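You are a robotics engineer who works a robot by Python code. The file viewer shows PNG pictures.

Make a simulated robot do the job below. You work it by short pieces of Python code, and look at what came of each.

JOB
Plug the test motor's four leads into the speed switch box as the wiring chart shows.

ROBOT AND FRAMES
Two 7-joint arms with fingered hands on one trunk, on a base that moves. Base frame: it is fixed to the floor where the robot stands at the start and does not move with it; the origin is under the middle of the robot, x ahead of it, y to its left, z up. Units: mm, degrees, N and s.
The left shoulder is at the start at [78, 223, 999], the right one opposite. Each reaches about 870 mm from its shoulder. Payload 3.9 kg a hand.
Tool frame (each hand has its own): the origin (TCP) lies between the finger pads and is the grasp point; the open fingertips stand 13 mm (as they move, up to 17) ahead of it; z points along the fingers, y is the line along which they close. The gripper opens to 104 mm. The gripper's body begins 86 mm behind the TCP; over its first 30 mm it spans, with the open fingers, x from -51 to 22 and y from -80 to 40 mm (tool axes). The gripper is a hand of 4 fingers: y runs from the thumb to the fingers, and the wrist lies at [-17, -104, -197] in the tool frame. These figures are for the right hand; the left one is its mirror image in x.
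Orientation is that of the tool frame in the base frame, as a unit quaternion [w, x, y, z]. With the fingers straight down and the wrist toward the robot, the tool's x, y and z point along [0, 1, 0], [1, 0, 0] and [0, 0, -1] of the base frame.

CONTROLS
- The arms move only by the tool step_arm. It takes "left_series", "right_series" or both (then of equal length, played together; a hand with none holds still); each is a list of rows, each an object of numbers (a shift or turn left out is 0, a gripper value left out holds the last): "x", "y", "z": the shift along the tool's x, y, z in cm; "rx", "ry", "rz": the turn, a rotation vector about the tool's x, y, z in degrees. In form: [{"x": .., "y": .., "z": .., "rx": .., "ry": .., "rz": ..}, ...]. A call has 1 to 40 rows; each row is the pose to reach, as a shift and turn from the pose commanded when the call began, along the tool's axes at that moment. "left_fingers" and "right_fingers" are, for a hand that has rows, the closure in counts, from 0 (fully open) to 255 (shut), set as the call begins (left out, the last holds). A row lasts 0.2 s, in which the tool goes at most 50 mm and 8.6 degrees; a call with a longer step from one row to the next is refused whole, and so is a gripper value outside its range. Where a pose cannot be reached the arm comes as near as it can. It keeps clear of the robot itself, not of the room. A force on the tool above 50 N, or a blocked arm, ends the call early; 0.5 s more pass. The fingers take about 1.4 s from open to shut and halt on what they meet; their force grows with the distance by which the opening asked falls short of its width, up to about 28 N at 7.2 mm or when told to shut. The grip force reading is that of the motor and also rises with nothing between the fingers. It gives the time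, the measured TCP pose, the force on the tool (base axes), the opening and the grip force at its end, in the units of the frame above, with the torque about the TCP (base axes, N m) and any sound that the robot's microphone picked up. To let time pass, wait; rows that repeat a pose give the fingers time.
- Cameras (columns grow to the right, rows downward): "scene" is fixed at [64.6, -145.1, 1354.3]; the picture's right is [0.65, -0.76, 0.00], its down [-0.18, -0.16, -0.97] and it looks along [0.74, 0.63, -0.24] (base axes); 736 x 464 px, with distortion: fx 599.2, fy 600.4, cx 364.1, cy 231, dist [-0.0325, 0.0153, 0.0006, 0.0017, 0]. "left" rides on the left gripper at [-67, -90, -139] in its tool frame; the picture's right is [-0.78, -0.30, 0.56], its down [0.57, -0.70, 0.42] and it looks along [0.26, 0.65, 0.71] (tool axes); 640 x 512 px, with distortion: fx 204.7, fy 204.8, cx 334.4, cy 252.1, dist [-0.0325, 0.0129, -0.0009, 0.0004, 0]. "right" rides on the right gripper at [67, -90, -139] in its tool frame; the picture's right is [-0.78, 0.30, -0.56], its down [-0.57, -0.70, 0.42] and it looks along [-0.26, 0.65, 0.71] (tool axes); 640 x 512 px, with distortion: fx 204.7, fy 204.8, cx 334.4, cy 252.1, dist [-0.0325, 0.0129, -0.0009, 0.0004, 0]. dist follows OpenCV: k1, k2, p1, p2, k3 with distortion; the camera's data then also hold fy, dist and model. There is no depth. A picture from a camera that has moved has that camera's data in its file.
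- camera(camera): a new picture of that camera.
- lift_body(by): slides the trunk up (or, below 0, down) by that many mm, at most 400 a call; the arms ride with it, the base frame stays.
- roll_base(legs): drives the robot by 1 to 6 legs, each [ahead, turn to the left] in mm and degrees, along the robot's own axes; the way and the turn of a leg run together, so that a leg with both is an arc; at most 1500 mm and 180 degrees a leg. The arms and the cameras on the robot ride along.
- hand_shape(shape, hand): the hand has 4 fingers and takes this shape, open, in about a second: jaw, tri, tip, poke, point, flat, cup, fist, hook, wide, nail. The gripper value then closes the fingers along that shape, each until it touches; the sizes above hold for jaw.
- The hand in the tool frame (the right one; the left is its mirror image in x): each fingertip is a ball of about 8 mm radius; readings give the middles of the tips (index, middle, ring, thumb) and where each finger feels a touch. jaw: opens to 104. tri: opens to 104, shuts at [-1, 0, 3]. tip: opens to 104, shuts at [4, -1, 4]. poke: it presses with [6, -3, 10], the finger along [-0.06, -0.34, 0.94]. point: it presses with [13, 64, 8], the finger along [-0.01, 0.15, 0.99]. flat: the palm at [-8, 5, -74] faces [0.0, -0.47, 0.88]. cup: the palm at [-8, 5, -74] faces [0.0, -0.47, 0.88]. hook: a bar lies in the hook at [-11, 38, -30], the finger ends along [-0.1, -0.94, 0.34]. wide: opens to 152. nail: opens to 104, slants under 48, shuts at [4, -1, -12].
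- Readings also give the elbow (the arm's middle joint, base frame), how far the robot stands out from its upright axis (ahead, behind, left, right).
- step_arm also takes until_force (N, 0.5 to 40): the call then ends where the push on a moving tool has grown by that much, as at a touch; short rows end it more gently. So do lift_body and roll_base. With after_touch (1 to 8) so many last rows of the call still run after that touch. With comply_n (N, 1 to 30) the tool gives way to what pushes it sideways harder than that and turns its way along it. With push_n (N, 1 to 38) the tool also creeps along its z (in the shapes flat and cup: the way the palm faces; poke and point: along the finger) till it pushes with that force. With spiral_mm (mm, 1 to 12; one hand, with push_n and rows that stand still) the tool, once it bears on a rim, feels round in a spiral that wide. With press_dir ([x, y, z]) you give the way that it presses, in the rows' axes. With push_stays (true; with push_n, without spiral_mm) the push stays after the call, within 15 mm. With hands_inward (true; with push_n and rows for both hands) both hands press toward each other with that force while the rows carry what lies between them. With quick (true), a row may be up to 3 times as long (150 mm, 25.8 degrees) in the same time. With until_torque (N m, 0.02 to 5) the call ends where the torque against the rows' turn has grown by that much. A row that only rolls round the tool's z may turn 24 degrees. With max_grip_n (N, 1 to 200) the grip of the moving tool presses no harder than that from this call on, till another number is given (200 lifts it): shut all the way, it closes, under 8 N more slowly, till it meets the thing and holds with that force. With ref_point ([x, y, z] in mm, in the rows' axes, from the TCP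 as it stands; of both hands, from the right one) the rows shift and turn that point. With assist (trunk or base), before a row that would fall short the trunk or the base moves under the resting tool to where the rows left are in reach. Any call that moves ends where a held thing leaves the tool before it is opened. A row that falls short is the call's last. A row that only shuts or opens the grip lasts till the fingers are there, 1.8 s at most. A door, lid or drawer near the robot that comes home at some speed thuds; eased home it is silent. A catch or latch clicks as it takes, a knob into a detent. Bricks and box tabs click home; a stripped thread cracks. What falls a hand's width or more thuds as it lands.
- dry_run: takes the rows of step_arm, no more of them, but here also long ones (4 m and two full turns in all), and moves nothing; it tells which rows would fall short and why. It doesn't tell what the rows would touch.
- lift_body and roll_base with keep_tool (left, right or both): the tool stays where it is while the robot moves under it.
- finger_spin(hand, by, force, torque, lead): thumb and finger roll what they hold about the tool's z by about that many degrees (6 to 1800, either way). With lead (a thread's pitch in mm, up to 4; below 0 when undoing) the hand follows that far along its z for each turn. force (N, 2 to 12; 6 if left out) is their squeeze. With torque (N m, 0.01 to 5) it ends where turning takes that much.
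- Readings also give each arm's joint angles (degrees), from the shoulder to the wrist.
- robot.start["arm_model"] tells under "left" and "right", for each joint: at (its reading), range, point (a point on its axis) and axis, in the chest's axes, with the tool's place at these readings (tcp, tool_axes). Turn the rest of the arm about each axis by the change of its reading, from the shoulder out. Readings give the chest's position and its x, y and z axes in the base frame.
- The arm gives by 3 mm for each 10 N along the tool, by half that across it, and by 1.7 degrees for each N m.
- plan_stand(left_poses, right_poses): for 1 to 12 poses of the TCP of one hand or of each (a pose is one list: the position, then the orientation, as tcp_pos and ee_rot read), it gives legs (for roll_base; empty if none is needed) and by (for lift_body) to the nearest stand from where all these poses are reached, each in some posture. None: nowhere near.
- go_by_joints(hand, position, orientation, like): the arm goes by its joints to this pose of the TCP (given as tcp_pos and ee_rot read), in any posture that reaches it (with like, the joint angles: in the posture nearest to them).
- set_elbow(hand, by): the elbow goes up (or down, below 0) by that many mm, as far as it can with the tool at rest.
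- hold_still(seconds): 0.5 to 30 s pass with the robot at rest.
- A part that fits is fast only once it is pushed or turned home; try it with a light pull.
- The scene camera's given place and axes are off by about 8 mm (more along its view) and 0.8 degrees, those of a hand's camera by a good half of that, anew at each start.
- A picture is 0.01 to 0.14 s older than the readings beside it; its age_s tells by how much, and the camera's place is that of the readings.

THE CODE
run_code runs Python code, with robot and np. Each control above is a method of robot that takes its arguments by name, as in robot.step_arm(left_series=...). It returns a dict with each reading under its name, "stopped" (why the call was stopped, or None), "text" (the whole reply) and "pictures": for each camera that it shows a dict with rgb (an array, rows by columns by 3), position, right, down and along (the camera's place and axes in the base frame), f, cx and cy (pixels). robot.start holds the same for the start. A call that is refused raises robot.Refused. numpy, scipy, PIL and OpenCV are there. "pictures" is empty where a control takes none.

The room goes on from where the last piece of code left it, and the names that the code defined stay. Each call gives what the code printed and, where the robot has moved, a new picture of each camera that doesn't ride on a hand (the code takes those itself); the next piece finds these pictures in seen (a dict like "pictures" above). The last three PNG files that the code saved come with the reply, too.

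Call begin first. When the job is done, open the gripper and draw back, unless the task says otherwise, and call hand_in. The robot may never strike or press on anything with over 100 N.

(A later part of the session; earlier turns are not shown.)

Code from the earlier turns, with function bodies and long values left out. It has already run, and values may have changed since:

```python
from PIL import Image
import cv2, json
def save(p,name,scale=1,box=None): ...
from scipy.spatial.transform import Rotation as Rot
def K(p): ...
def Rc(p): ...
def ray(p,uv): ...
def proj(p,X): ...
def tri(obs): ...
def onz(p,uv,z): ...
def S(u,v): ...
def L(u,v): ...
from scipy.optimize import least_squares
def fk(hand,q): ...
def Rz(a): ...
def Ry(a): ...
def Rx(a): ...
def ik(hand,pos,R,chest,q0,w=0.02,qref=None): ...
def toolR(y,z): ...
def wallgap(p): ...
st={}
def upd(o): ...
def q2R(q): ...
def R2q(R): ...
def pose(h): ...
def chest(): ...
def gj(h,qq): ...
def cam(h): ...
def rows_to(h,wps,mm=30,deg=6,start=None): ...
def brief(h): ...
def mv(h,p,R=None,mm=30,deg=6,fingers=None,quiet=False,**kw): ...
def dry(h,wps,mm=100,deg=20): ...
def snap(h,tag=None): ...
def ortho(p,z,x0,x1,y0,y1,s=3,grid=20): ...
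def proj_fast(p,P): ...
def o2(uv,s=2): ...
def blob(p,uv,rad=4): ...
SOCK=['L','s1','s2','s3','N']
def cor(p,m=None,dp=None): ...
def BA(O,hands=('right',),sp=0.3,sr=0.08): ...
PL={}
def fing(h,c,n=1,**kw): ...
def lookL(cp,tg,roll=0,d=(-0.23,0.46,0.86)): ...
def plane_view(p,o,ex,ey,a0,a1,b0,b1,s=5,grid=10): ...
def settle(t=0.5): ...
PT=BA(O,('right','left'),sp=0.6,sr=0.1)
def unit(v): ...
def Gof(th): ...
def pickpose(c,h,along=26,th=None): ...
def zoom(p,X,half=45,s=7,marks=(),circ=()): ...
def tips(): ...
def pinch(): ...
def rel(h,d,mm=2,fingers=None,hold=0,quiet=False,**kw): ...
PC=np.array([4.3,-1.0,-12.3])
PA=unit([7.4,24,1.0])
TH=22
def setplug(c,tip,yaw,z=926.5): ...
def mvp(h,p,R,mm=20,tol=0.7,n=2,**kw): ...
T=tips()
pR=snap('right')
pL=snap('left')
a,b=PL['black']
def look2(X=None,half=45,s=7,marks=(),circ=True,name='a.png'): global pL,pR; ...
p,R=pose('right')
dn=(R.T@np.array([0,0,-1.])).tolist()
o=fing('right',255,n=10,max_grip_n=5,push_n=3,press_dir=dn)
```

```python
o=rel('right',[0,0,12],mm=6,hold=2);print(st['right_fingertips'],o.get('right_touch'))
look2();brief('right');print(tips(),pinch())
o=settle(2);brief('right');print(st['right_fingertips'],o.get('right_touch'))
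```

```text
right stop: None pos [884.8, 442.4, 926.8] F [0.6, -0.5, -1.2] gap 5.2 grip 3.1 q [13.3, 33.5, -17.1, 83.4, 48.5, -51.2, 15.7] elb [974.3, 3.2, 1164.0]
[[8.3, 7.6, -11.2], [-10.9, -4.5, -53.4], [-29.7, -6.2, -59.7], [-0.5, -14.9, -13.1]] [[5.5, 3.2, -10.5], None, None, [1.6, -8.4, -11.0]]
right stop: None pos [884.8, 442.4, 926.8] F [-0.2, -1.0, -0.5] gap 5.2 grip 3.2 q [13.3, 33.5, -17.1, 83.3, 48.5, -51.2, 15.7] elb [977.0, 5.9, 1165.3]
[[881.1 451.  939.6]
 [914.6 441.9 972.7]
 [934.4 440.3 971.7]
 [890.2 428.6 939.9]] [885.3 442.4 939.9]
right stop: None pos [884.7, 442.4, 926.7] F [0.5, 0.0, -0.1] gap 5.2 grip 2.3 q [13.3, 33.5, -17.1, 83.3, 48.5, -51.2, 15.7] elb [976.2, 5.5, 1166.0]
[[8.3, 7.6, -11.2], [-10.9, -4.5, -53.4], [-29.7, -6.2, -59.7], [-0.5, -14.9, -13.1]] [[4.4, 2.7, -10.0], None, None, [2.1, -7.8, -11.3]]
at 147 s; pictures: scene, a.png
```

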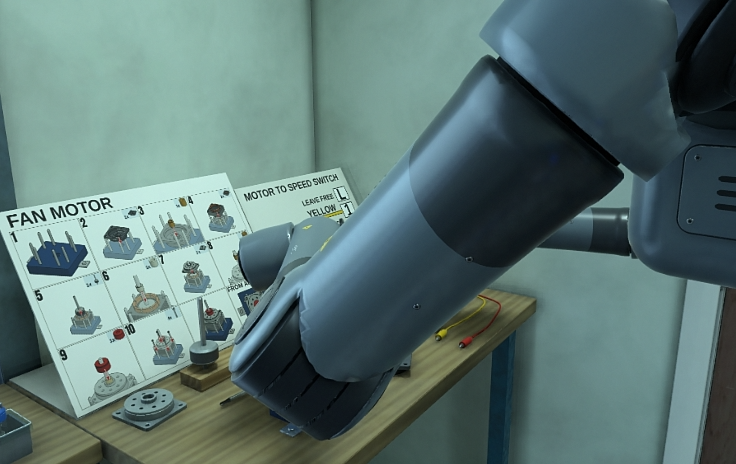

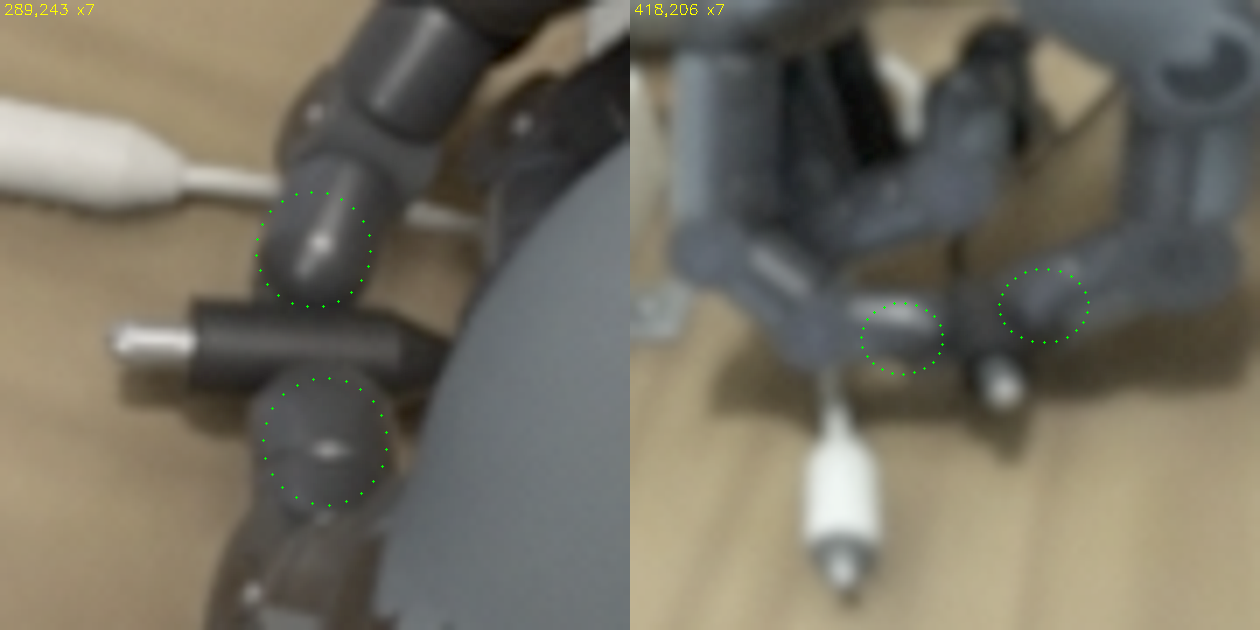

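```python
for g in [8,14]:
    o=fing('right',255,n=6,max_grip_n=g);brief('right');print(st['right_fingertips'],o.get('right_touch'))
look2();brief('right');print(tips(),pinch())
o=settle(2);brief('right');print(o['text'])
```

```text
right stop: None pos [884.7, 442.4, 926.7] F [-0.3, 0.0, 0.1] gap 5.2 grip 3.6 q [13.3, 33.5, -17.1, 83.3, 48.5, -51.2, 15.7] elb [976.2, 5.5, 1166.0]
[[8.3, 7.6, -11.2], [-10.9, -4.5, -53.4], [-29.7, -6.2, -59.7], [-0.5, -14.9, -13.1]] [[5.0, 4.3, -10.4], None, None, [2.2, -8.3, -11.3]]
right stop: None pos [884.7, 442.4, 926.7] F [0.3, 0.0, 0.0] gap 4.8 grip 6.2 q [13.3, 33.5, -17.1, 83.3, 48.5, -51.2, 15.7] elb [976.2, 5.5, 1166.0]
[[8.4, 6.6, -12.1], [-10.4, -1.8, -56.7], [-30.1, -4.0, -64.8], [0.6, -14.0, -13.2]] [[5.2, 3.4, -10.6], None, None, [2.1, -8.6, -10.8]]
right stop: None pos [884.7, 442.4, 926.7] F [-0.1, -0.2, -0.5] gap 4.8 grip 6.4 q [13.3, 33.5, -17.1, 83.3, 48.5, -51.2, 15.7] elb [976.2, 5.5, 1166.0]
[[881.3 450.1 940.5]
 [915.2 444.8 975.6]
 [936.5 442.9 976. ]
 [889.1 429.5 940.3]] [885.2 442.4 939.8]
right stop: None pos [884.7, 442.4, 926.7] F [0.8, 0.4, -0.2] gap 4.8 grip 5.9 q [13.3, 33.5, -17.1, 83.3, 48.5, -51.2, 15.7] elb [976.2, 5.5, 1166.0]
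time_s: 152.5
left_tcp_pos: [699.7, 489.7, 1031.7]
left_ee_rot: [0.208, 0.381, 0.883, 0.179]
left_ft_force: [-0.6, 0.2, 0.3]
left_mean force: [-0.1, -0.07, -0.04]
left_wrist_torque: [0.01, -0.05, 0.0]
left_finger_gap: 0.1
left_grip_force: 0.0
left_shape: fist
left_fingertips: [[-7.4, -5.5, -54.4], [11.2, -7.0, -56.2], [29.7, -9.7, -60.7], [-20.7, 15.5, -18.0]]
left_joint angles: [35.3, 20.1, -46.1, 79.8, 55.8, -24.4, -3.7]
left_elbow: [324.3, 119.1, 1186.7]
right_tcp_pos: [884.7, 442.4, 926.7]
right_ee_rot: [-0.187, 0.002, 0.982, -0.04]
right_ft_force: [0.8, 0.4, -0.2]
right_mean force: [0.07, -0.08, -0.04]
right_wrist_torque: [-0.01, -0.01, 0.0]
right_finger_gap: 4.8
right_grip_force: 5.9
right_shape: nail
right_fingertips: [[8.4, 6.6, -12.1], [-10.4, -1.8, -56.7], [-30.1, -4.0, -64.8], [0.6, -14.0, -13.2]]
right_touch: [[5.4, 2.8, -10.4], -, -, [2.0, -8.0, -11.4]]
right_joint angles: [13.3, 33.5, -17.1, 83.3, 48.5, -51.2, 15.7]
right_elbow: [976.2, 5.5, 1166.0]
trunk travel left (down, up): [-849.0, 91.0]
robot x, y, heading: [598.4, -151.4, 88.6]
stands out: [689.0, 235.0, 361.0, 445.0]
chest position: [600.0, -153.4, 1395.6]
chest axes: [[0.0229, 0.9997, -0.0002], [-0.9997, 0.0229, 0.0001], [0.0001, 0.0002, 1.0]]
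at 153 s; pictures: scene, a.png
```

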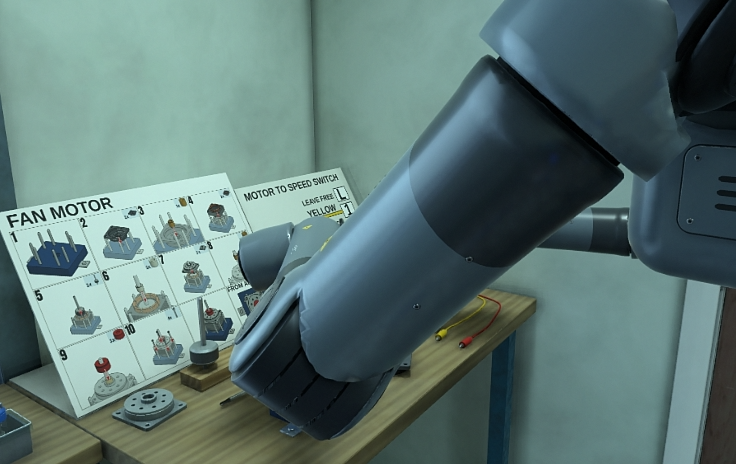

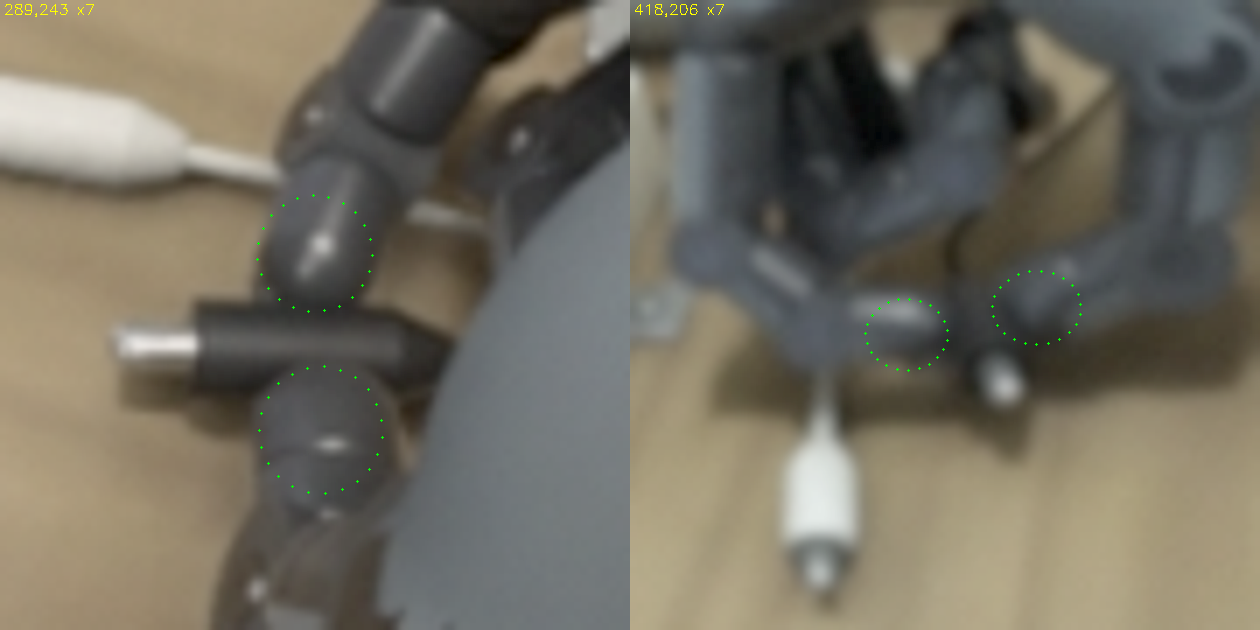

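```python
def inspose(pt,psi,e1=None,c=None):
    e1=Gof(TH)[:,0] if e1 is None else unit(e1);c=PC if c is None else c
    e2=unit(PA-e1*(PA@e1));Gm=np.array([e1,e2,np.cross(e1,e2)]).T
    w1=np.array([0,0,-1.]);w2=np.array([-np.sin(np.radians(psi)),np.cos(np.radians(psi)),0]);W=np.array([w1,w2,np.cross(w1,w2)]).T
    R=W@Gm.T;return np.array(pt,float)-R@c,R
p,R=inspose([930,470,1075],70)
print(ik('right',p,R,chest(),st['right_joint angles']))
rel('right',[10,0,70],mm=8)
pl_,Rl_=lookL(np.array([720,450,1090.]),[930,470,1065],0);print(pl_,ik('left',pl_,Rl_,chest(),st['left_joint angles'])[2][[3,5]])
dry('right',[(p,R)],mm=30,deg=15)
```

```text
(array([ -1.7,  41.4, -18.6,  97.5,   7.7,   0.9, -31.9]), np.float64(0.009009697507427009), array([[ 755.3,  -87. , 1395.7],
       [ 824.7,  -89.2, 1395.7],
       [ 882. ,  -93. , 1330.7],
       [1009.5,  -73.5, 1171.9],
       [ 996.1,   32.1, 1133.7],
       [ 977.2,  271.1, 1132.8],
       [ 960.6,  323.2, 1125.9]]), np.float64(46.49947206449606))
right stop: None pos [896.6, 440.5, 995.8] F [-0.2, 0.1, 0.1] gap 4.8 grip 6.2 q [12.7, 38.1, -13.2, 93.2, 50.1, -59.4, 20.1] elb [995.0, 1.4, 1179.3]
[ 857.1  564.2 1099. ] [[ 495.9  179.9 1288. ]
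 [ 633.2  470.  1141.3]]
every row is in reach
right fingertips at the last pose, as now bent (base frame): [[921.0, 473.0, 1075.0], [924.0, 435.0, 1106.0], [931.0, 432.0, 1125.0], [942.0, 466.0, 1076.0]]
at 155 s; pictures: scene
```

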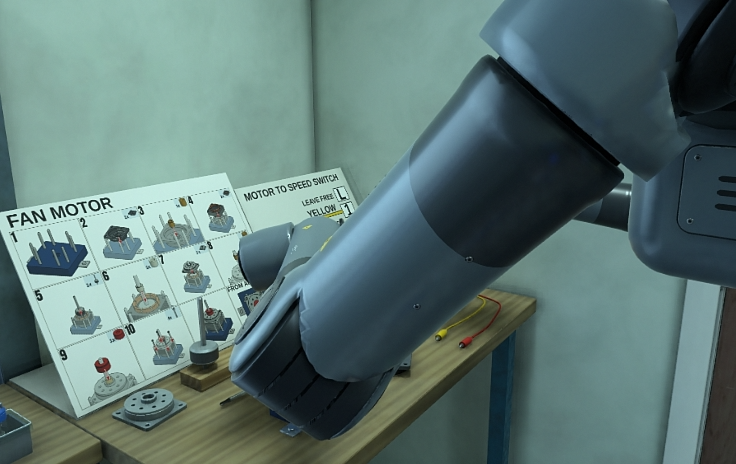

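```python
p,R=inspose([930,470,1070],55)
mv('right',p,R,mm=10,deg=4)
mv('left',pl_+[-30,-40,60],Rl_);mv('left',pl_,Rl_)
look2(half=45);brief('right')
save(pL,'b.png',2);save(pR,'c.png',2)
```

```text
right stop: None pos [936.3, 482.4, 1070.7] F [-0.3, 1.0, -1.1] gap 4.8 grip 6.3 q [-3.0, 22.3, -10.0, 92.7, -39.8, -6.3, -0.9] elb [928.7, -76.7, 1128.5]
left stop: None pos [828.0, 525.7, 1158.9] F [0.6, 0.5, -0.3] gap 0.1 grip 0.2 q [52.3, -0.3, -21.8, 50.1, 111.9, -40.1, -94.6] elb [437.0, 167.2, 1235.2]
left stop: None pos [837.1, 537.8, 1137.8] F [-1.0, -1.2, -0.7] gap 0.1 grip 0.1 q [66.1, -7.8, -1.7, 20.5, 109.4, -50.0, -112.3] elb [483.2, 189.8, 1299.9]
right stop: None pos [937.3, 481.5, 1070.8] F [0.0, 0.2, 0.8] gap 4.8 grip 5.7 q [-3.0, 22.3, -9.9, 92.7, -39.8, -6.2, -0.9] elb [928.6, -78.1, 1126.4]
at 164 s; pictures: scene, a.png, b.png, c.png
```

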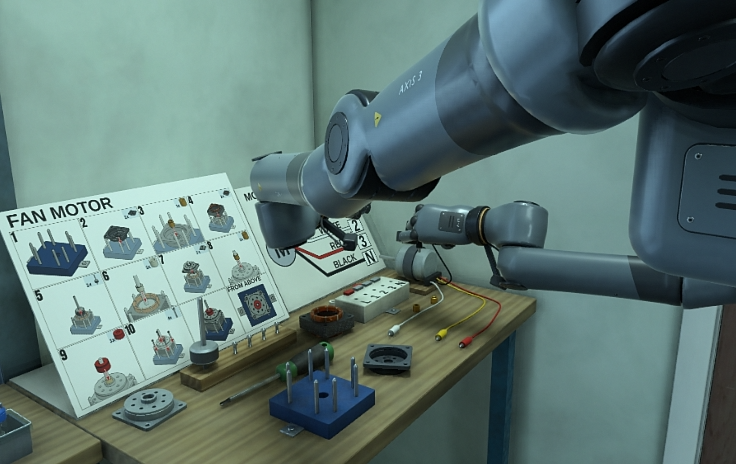

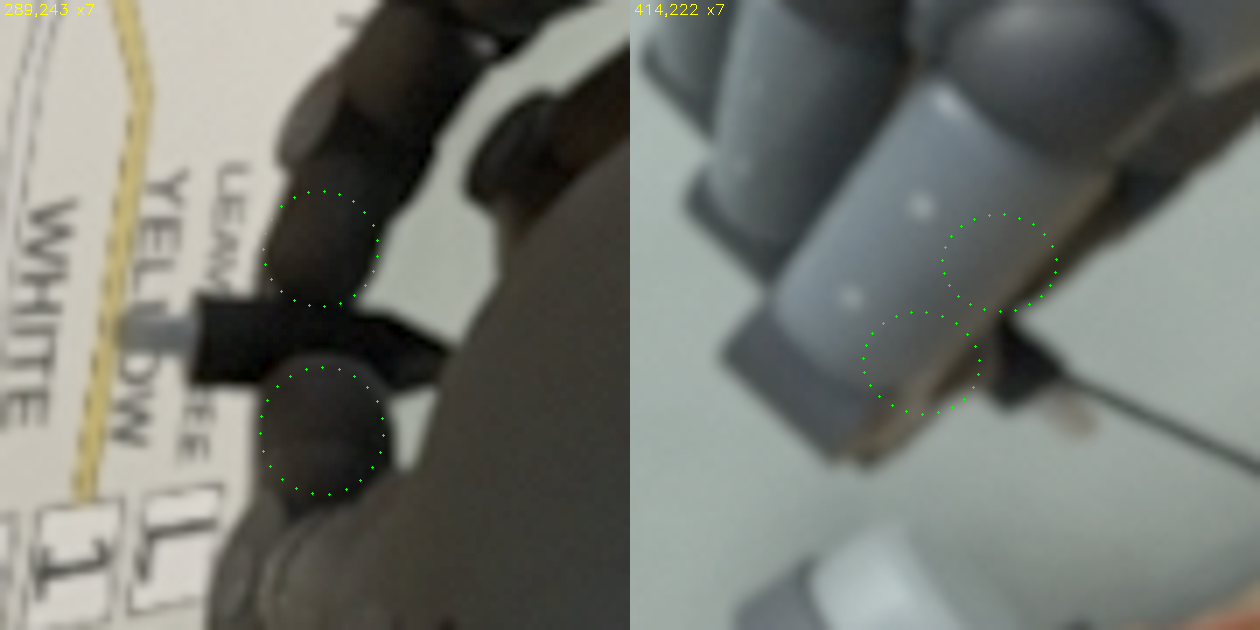

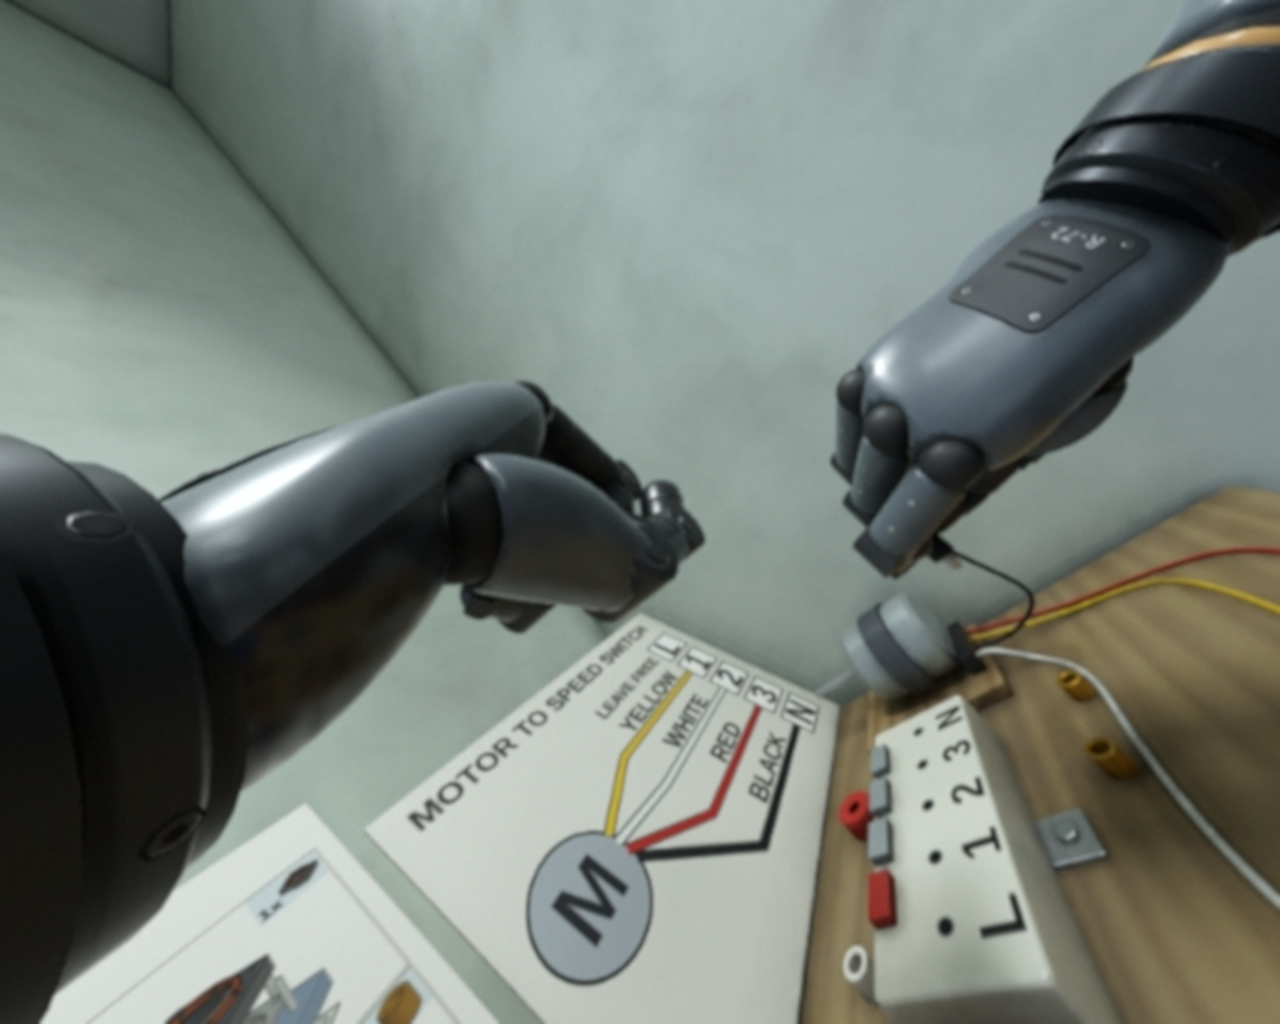

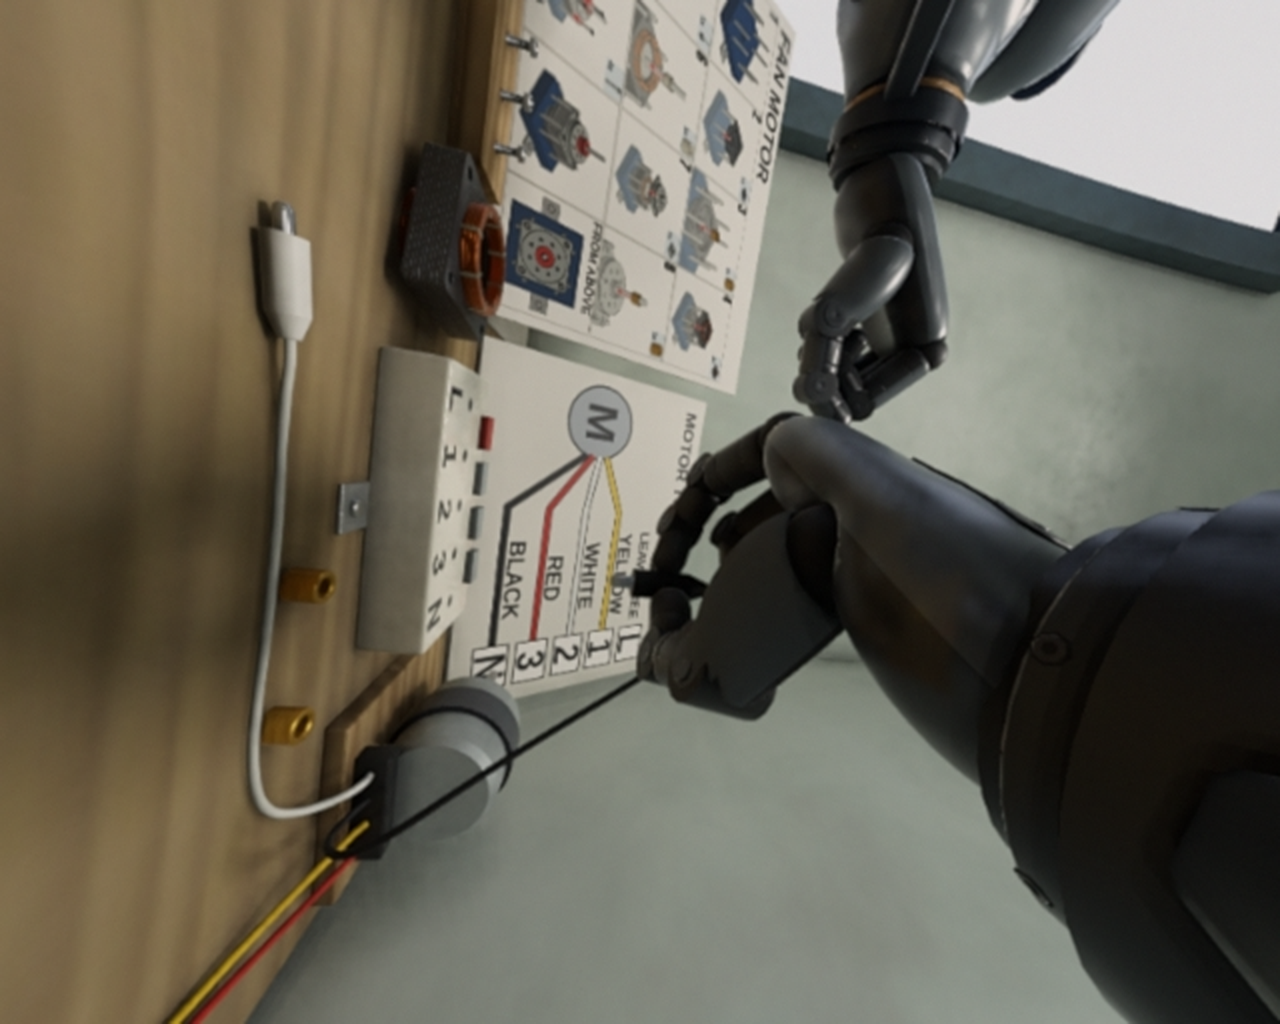

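```python
PROF=[(0,0.3),(0.7,1.7),(2.5,2.5),(6,2.5),(10,2.5),(10,5.5),(14,5.5),(18,5.5),(22,5.5),(26,5.5),(30,5.5),(34,5.5),(38,4.2),(42,2.2)]
def outline(c,tip,d):
    v=unit(tip-c['position']);n=unit(np.cross(d,v))
    return [tip-d*s_+sg*n*r_ for s_,r_ in PROF for sg in(1,-1)]
def zuv(u0,v0,s,a,b): return np.array([u0+(a+0.5)/s-0.5,v0+(b+0.5)/s-0.5])
def fitplug(feat,prior=None,tool=None):
    # feat: (picture, station along plug or None for 'on axis', uv, sigma); result in right tool frame
    def un(x):
        return x[:3],unit(Gof(TH)@np.array([1,x[3],x[4]]))
    def f(x):
        tip,d=un(x);r=[]
        for p,s_,uv,sg in feat:
            tp,tR=p['rt'];c=cor(p)
            if s_ is None:
                A=proj_fast(c,np.array([tp+tR@tip,tp+tR@(tip-40*d)]));t=unit(A[1]-A[0]);e=uv-A[0];r.append((t[0]*e[1]-t[1]*e[0])/sg)
            else: r+=list((proj_fast(c,tp+tR@(tip-d*s_))[0]-uv)/sg)
        if prior is not None:
            e=prior[0]-tip;r+=list((e-d*(e@d))/prior[1])
        r+=[x[3]/0.5,x[4]/0.5]
        return np.array(r)
    res=least_squares(f,np.r_[PC+25*Gof(TH)[:,0],0,0]);tip,d=un(res.x)
    print('tip',tip,'d',np.round(d,3).tolist(),'dev',np.degrees(res.x[3:]),'station of pinch',round((tip-PC)@d,1),'res',np.round(res.fun,1))
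    return tip,d
_snap=snap
def snap(h,tag=None):
    p=_snap(h,tag);p['rt']=pose('right');return p
pR['rt']=pose('right');pL['rt']=pose('right')
def showplug(tip,d,pics,half=30,s=10,name='a.png',extra=()):
    ims=[]
    for q in pics:
        tp,tR=q['rt'];ims.append(zoom(q,tp+tR@(tip-d*14),half,s,marks=outline(cor(q),tp+tR@tip,tR@d)+list(extra)))
    save(np.hstack(ims),name)
feat=[(pR,2.5,zuv(289,243,7,140,333),0.7),(pR,10,zuv(289,243,7,197,340),0.4),(pR,None,zuv(289,243,7,240,343),0.3),(pR,None,zuv(289,243,7,392,355),0.3),
(pL,2.5,zuv(414,222,7,1078-630,420),0.5),(pL,10,zuv(414,222,7,1040-630,388),0.5)]
tipT,dT=fitplug(feat)
tipT,dT=fitplug(feat,(np.array([3.7,-2.6,-10.2]),1.0))
showplug(tipT,dT,[pR,pL])
```

```text
tip [ 24.7 -12.   -2.5] d [0.874, -0.323, 0.363] dev [-2.1 -0.6] station of pinch 24.9 res [-1.4  0.2  0.2 -0.3  0.2 -0.   0.4  0.5 -0.9 -1.4 -0.1 -0. ]
tip [ 24.8 -12.1  -2.9] d [0.885, -0.353, 0.304] dev [-3.7 -4.1] station of pinch 24.9 res [-1.4  0.2  0.1 -0.3  0.2  0.1  0.8  0.3 -1.4 -1.1  0.4  1.   0.  -0.1 -0.1]
at 164 s; pictures: a.png
```

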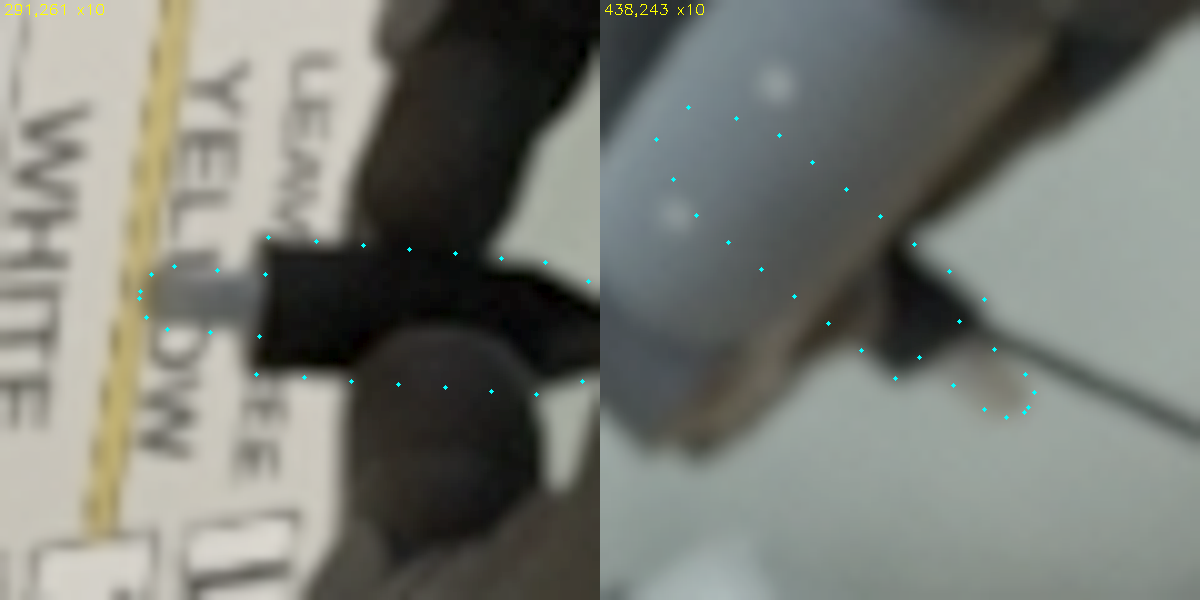

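```python
def pivoted(d,deg):
    # turn d (tool frame) toward the tool z about the pinch line
    return Rot.from_rotvec(-np.radians(deg)*PA).apply(d)
def clear(p,R):
    pts={'cam':[67,-90,-145],'thumbIP':[1,-38,-20],'thumbMP':[5,-38,-58],'indexDIP':[10,33,-19],'wrist':[-17,-104,-197]}
    print({k:(p+R@np.array(v)).round(0).tolist() for k,v in pts.items()})
p,R=inspose(PT['N']+[0,0,22],45,pivoted(dT,8),tipT);print(R@dT);clear(p,R)
clear(*inspose(PT['N']+[0,0,-10],45,pivoted(dT,8),tipT))
pl_,Rl_=lookL(np.array([655,395,1095.]),[977,572,965],-20);print(pl_,ik('left',pl_,Rl_,chest(),st['left_joint angles'])[2][[3,5]])
dry('left',[(pl_,Rl_)])
mv('left',pl_,Rl_)
mv('right',p+[0,0,40],R,mm=12,deg=4)
mvp('right',p,R,mm=8)
settle();pR=snap('right');pL=snap('left')
def tipW(): 
    p,R=pose('right');return p+R@tipT
print(tipW())
showplug(tipT,dT,[pR,pL],half=45,s=7,extra=[PT[k] for k in SOCK]);save(pL,'b.png',2);save(pR,'c.png',2)
```

```text
[-0.1 -0.1 -1. ]
{'cam': [917.0, 416.0, 979.0], 'thumbIP': [995.0, 543.0, 998.0], 'thumbMP': [971.0, 517.0, 1011.0], 'indexDIP': [949.0, 595.0, 1014.0], 'wrist': [941.0, 375.0, 1067.0]}
{'cam': [917.0, 416.0, 947.0], 'thumbIP': [995.0, 543.0, 966.0], 'thumbMP': [971.0, 517.0, 979.0], 'indexDIP': [949.0, 595.0, 982.0], 'wrist': [941.0, 375.0, 1035.0]}
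[ 722.3  550.1 1037.4] [[ 482.3  191.6 1302. ]
 [ 561.9  461.5 1095.5]]
every row is in reach
left fingertips at the last pose, as now bent (base frame): [[697.0, 520.0, 1075.0], [682.0, 531.0, 1072.0], [665.0, 540.0, 1072.0], [736.0, 538.0, 1062.0]]
left stop: None pos [722.5, 547.8, 1037.5] F [0.7, -0.6, -0.4] gap 0.1 grip 0.0 q [63.6, 24.9, -80.0, 66.0, 133.4, 11.8, -49.2] elb [341.6, 204.1, 1291.8]
right stop: None pos [985.1, 584.4, 1044.1] F [0.2, 0.6, -0.4] gap 4.4 grip 6.2 q [19.5, 7.7, 7.3, 62.5, -43.2, -0.4, -8.6] elb [859.6, 41.1, 1138.6]
right stop: None pos [986.0, 583.9, 1004.1] F [-1.1, 0.1, -1.2] gap 4.4 grip 6.4 q [23.3, 1.2, 18.8, 53.9, -44.5, 7.9, -19.0] elb [835.3, 57.2, 1141.3]
[978.1 571.6 980.5]
at 172 s; pictures: scene, a.png, b.png, c.png
```

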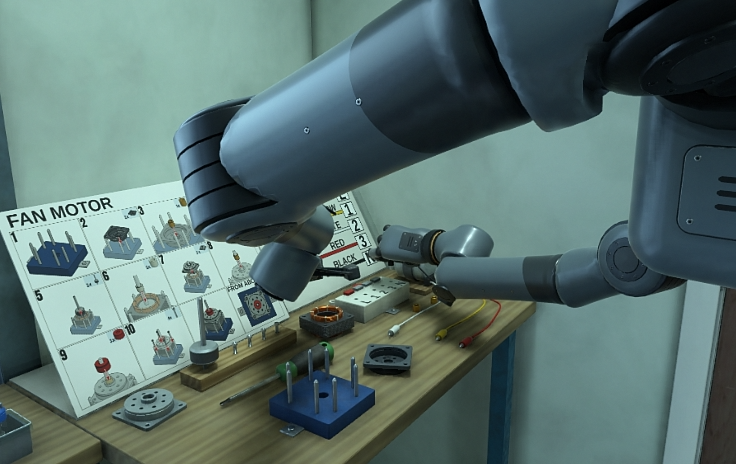

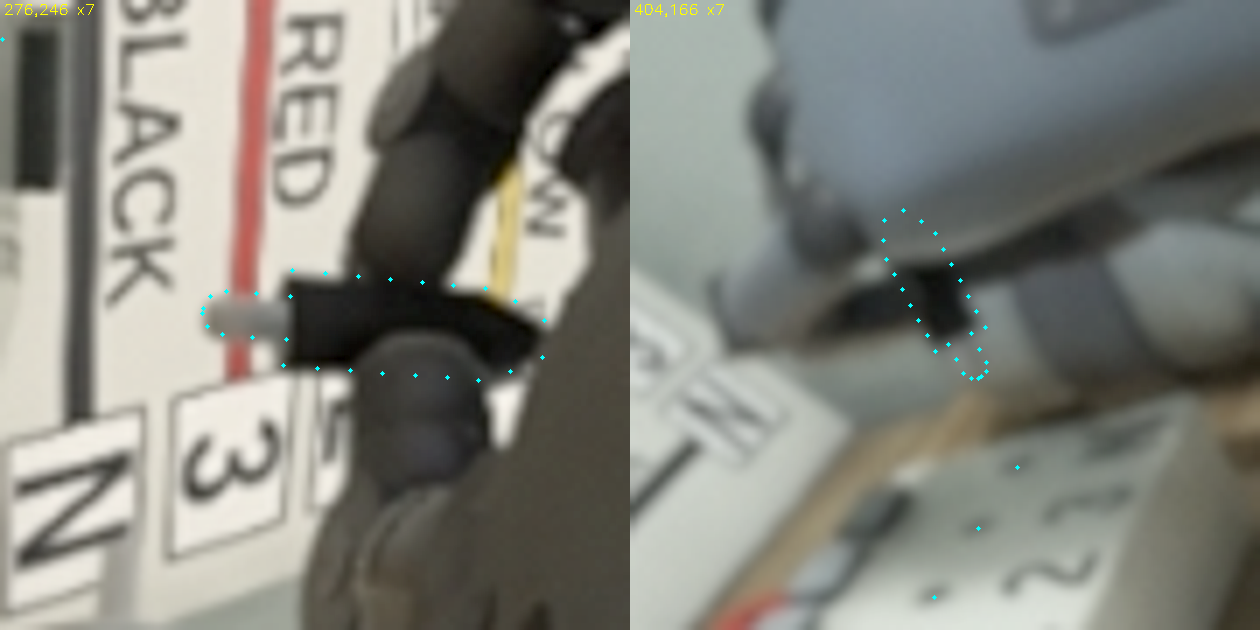

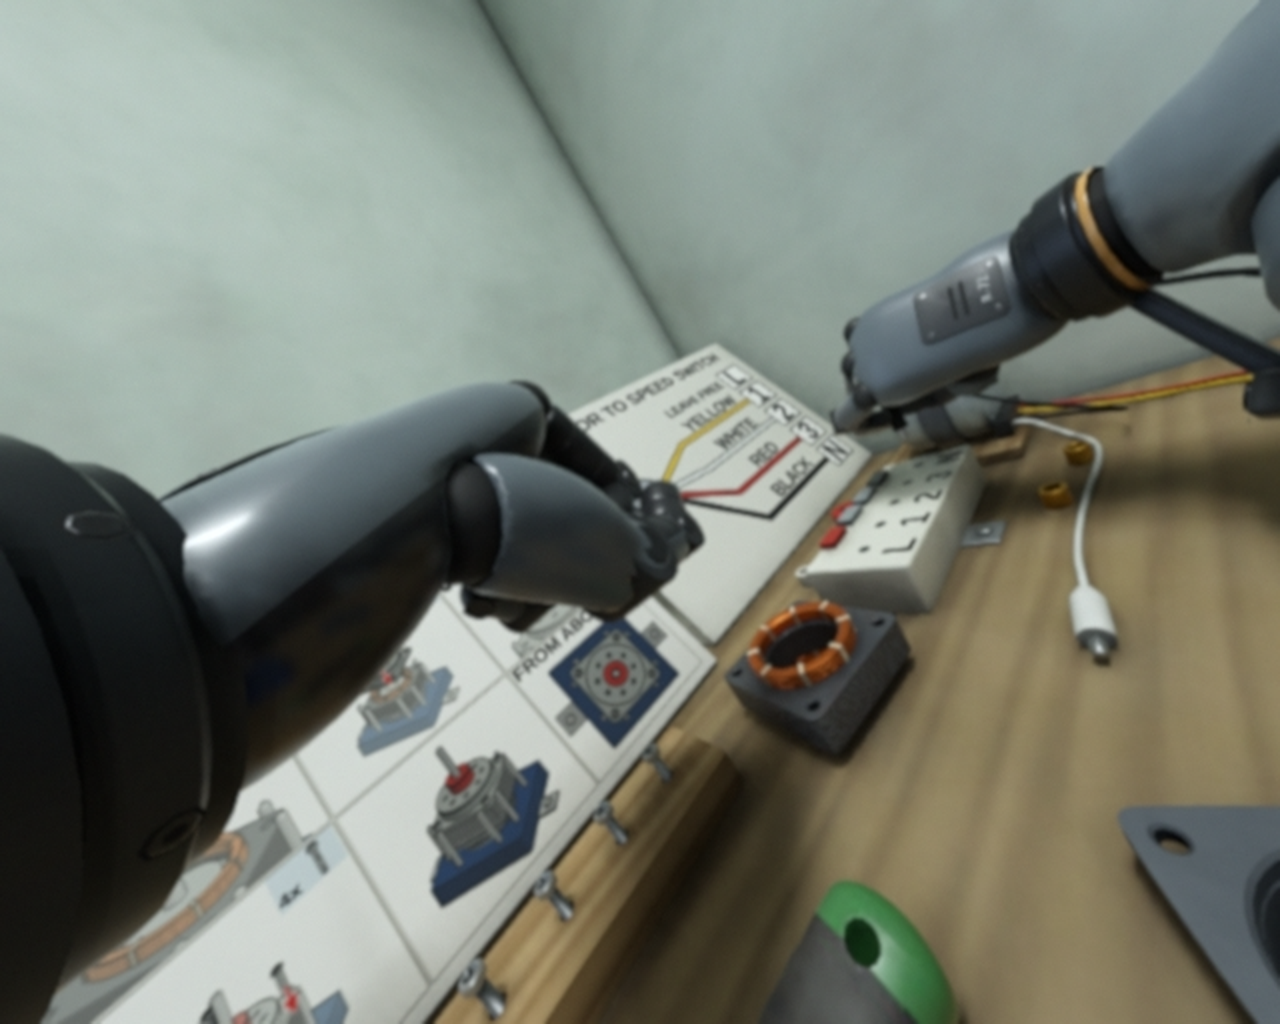

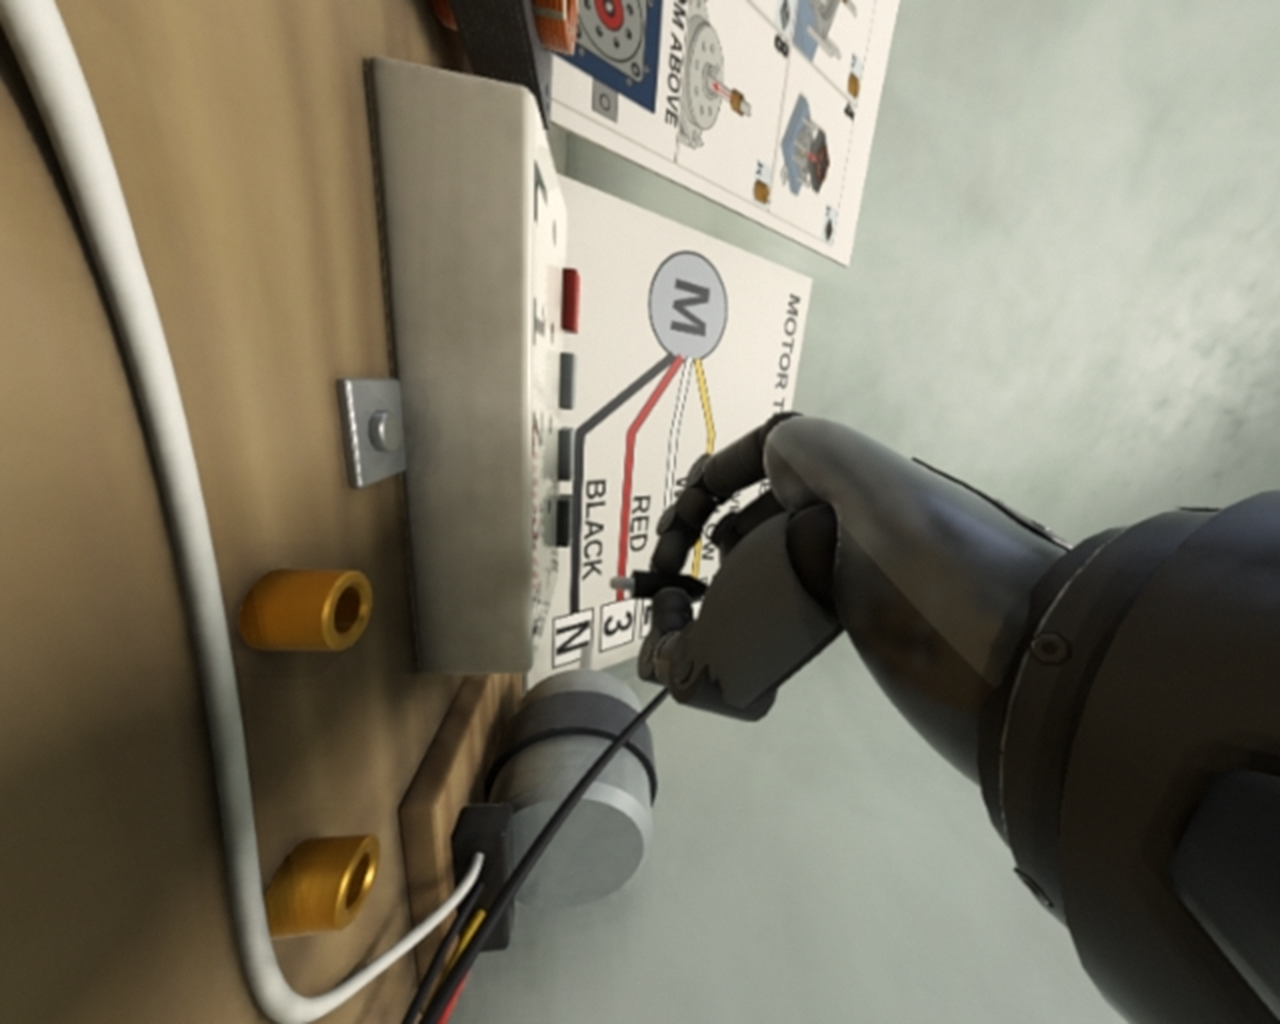

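```python
def strip(p,u0,v0,u1,v1,s,marks=(),rot=True):
    c=cor(p);im=np.array(Image.fromarray(p['rgb']).crop((u0,v0,u1,v1)).resize(((u1-u0)*s,(v1-v0)*s),Image.BICUBIC))
    for m in marks:
        a=(proj_fast(c,m)[0]-[u0,v0]+0.5)*s-0.5;cv2.circle(im,tuple(int(round(x)) for x in a),2,(255,0,255),-1)
    return np.ascontiguousarray(np.rot90(im)) if rot else im
mk=[PT[k]+[0,0,dz] for k in SOCK for dz in(-3,3)]
save(strip(pR,250,100,340,345,6,mk+[tipW()]),'a.png')
for k in SOCK: print(k,proj_fast(cor(pR),PT[k]))
print(blob(pR,(277,117),3),blob(pR,(276,165),3))
```

```text
L [[279.2 115.6]]
s1 [[277.8 165.7]]
s2 [[276.6 210.8]]
s3 [[275.9 251.1]]
N [[275.1 287.6]]
[276.6 116.4] [275.7 163.7]
at 172 s; pictures: a.png
```

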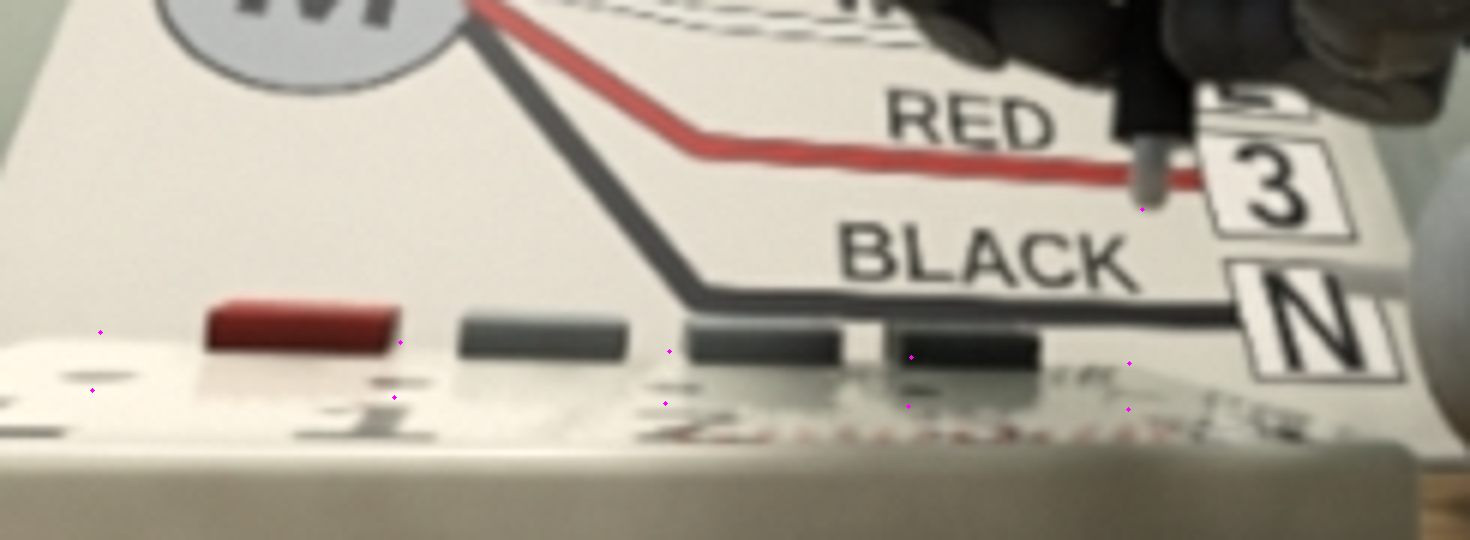

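```python
def tipmove(tg,mm=3,n=2,tol=0.5,**kw):
    p,R=pose('right')
    mvp('right',np.array(tg,float)-R@tipT,R,mm=mm,n=n,tol=tol,**kw);print('tip',tipW())
tg=PT['N']+[0.55,-0.2,0]
tipmove(tg+[0,0,4],mm=4,until_force=3)
settle();pR=snap('right');pL=snap('left');print(tipW())
save(strip(pR,270,200,360,345,8,[PT[k]+[0,0,dz] for k in SOCK for dz in(-3,3)]+[tipW()]),'a.png')
showplug(tipT,dT,[pL],half=30,s=12,extra=[PT[k] for k in SOCK],name='b.png')
```

```text
right stop: None pos [985.6, 584.7, 981.9] F [0.8, 0.3, -0.7] gap 3.9 grip 5.8 q [25.5, -0.6, 23.8, 49.2, -43.3, 11.7, -24.8] elb [822.6, 65.2, 1146.5]
tip [977.7 572.4 958.4]
[977.1 570.3 960.5]
at 175 s; pictures: scene, a.png, b.png
```

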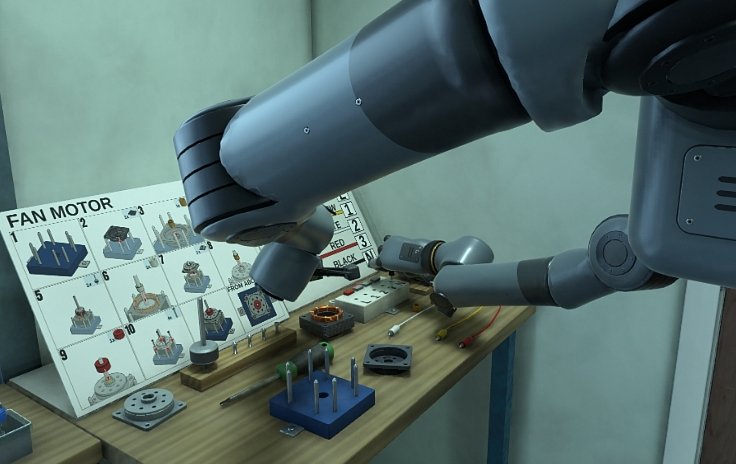

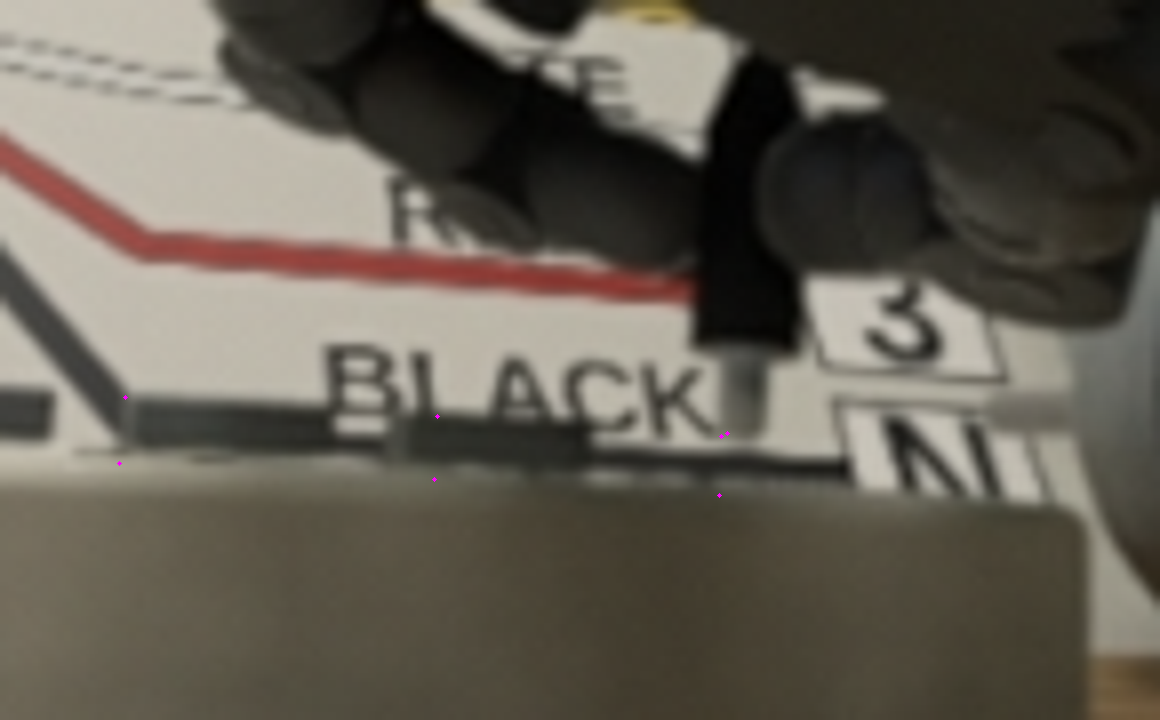

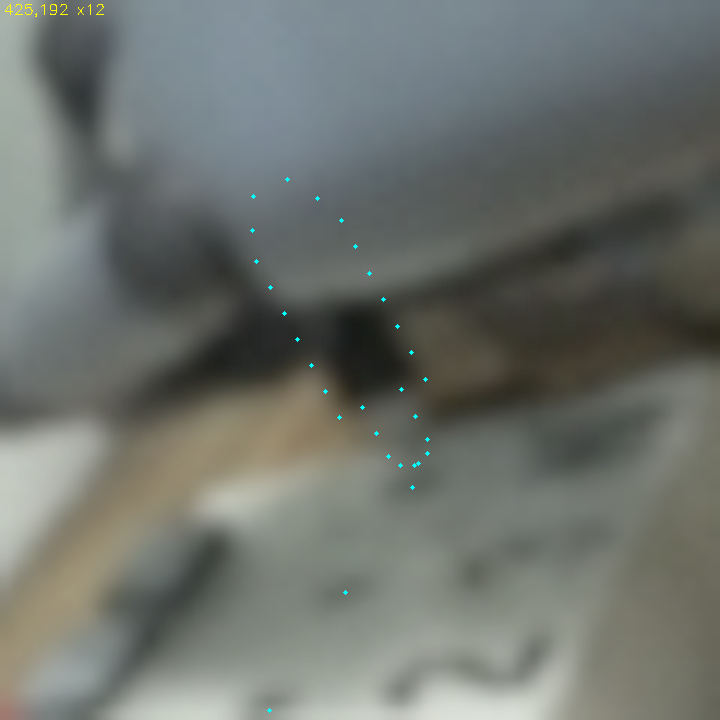

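```python
def relw(d,mm=0.6,hold=0,**kw):
    p0,R0=pose('right');rows=[];pts=[np.array(x,float) for x in (d if isinstance(d[0],(list,tuple,np.ndarray)) else [d])]
    rows=rows_to('right',[(p0+x,R0) for x in pts],mm,6);rows+=[rows[-1]]*hold
    o=upd(robot.step_arm(right_series=rows,**kw));brief('right');print('tip',tipW(),[x for x in o['text'].split('\n') if 'sound' in x or 'click' in x or 'touch' in x or 'right_mean' in x]);return o
def view(k,name='a.png'):
    global pR,pL
    pR=snap('right');pL=snap('left')
    A=strip(pR,275,220,365,345,8,[PT[j]+[0,0,dz] for j in SOCK for dz in(-3,3)]+[tipW()])
    B=zoom(pL,PT[k]+[0,0,10],30,12,marks=[PT[j] for j in SOCK]+[tipW()])
    save(np.hstack([A,B]),name)
o=relw([[-0.8,0,-1],[-0.8,0,-10]],mm=0.6,until_force=2.5)
view('N')
```

```text
right stop: stopped in row 15 (right hand): the force on the tool changed by as much as was asked; the commanded pose now lies on the row's line, as far along as the tool got pos [985.1, 583.3, 976.0] F [0.1, 0.2, 1.3] gap 4.5 grip 11.9 q [26.4, -1.1, 25.3, 47.5, -42.7, 12.8, -26.9] elb [822.2, 67.5, 1150.3]
tip [977.2 571.  952.5] ['right_touch: [[5.4, 2.3, -7.6], -, -, [2.5, -8.0, -9.2]]']
at 179 s; pictures: scene, a.png
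```

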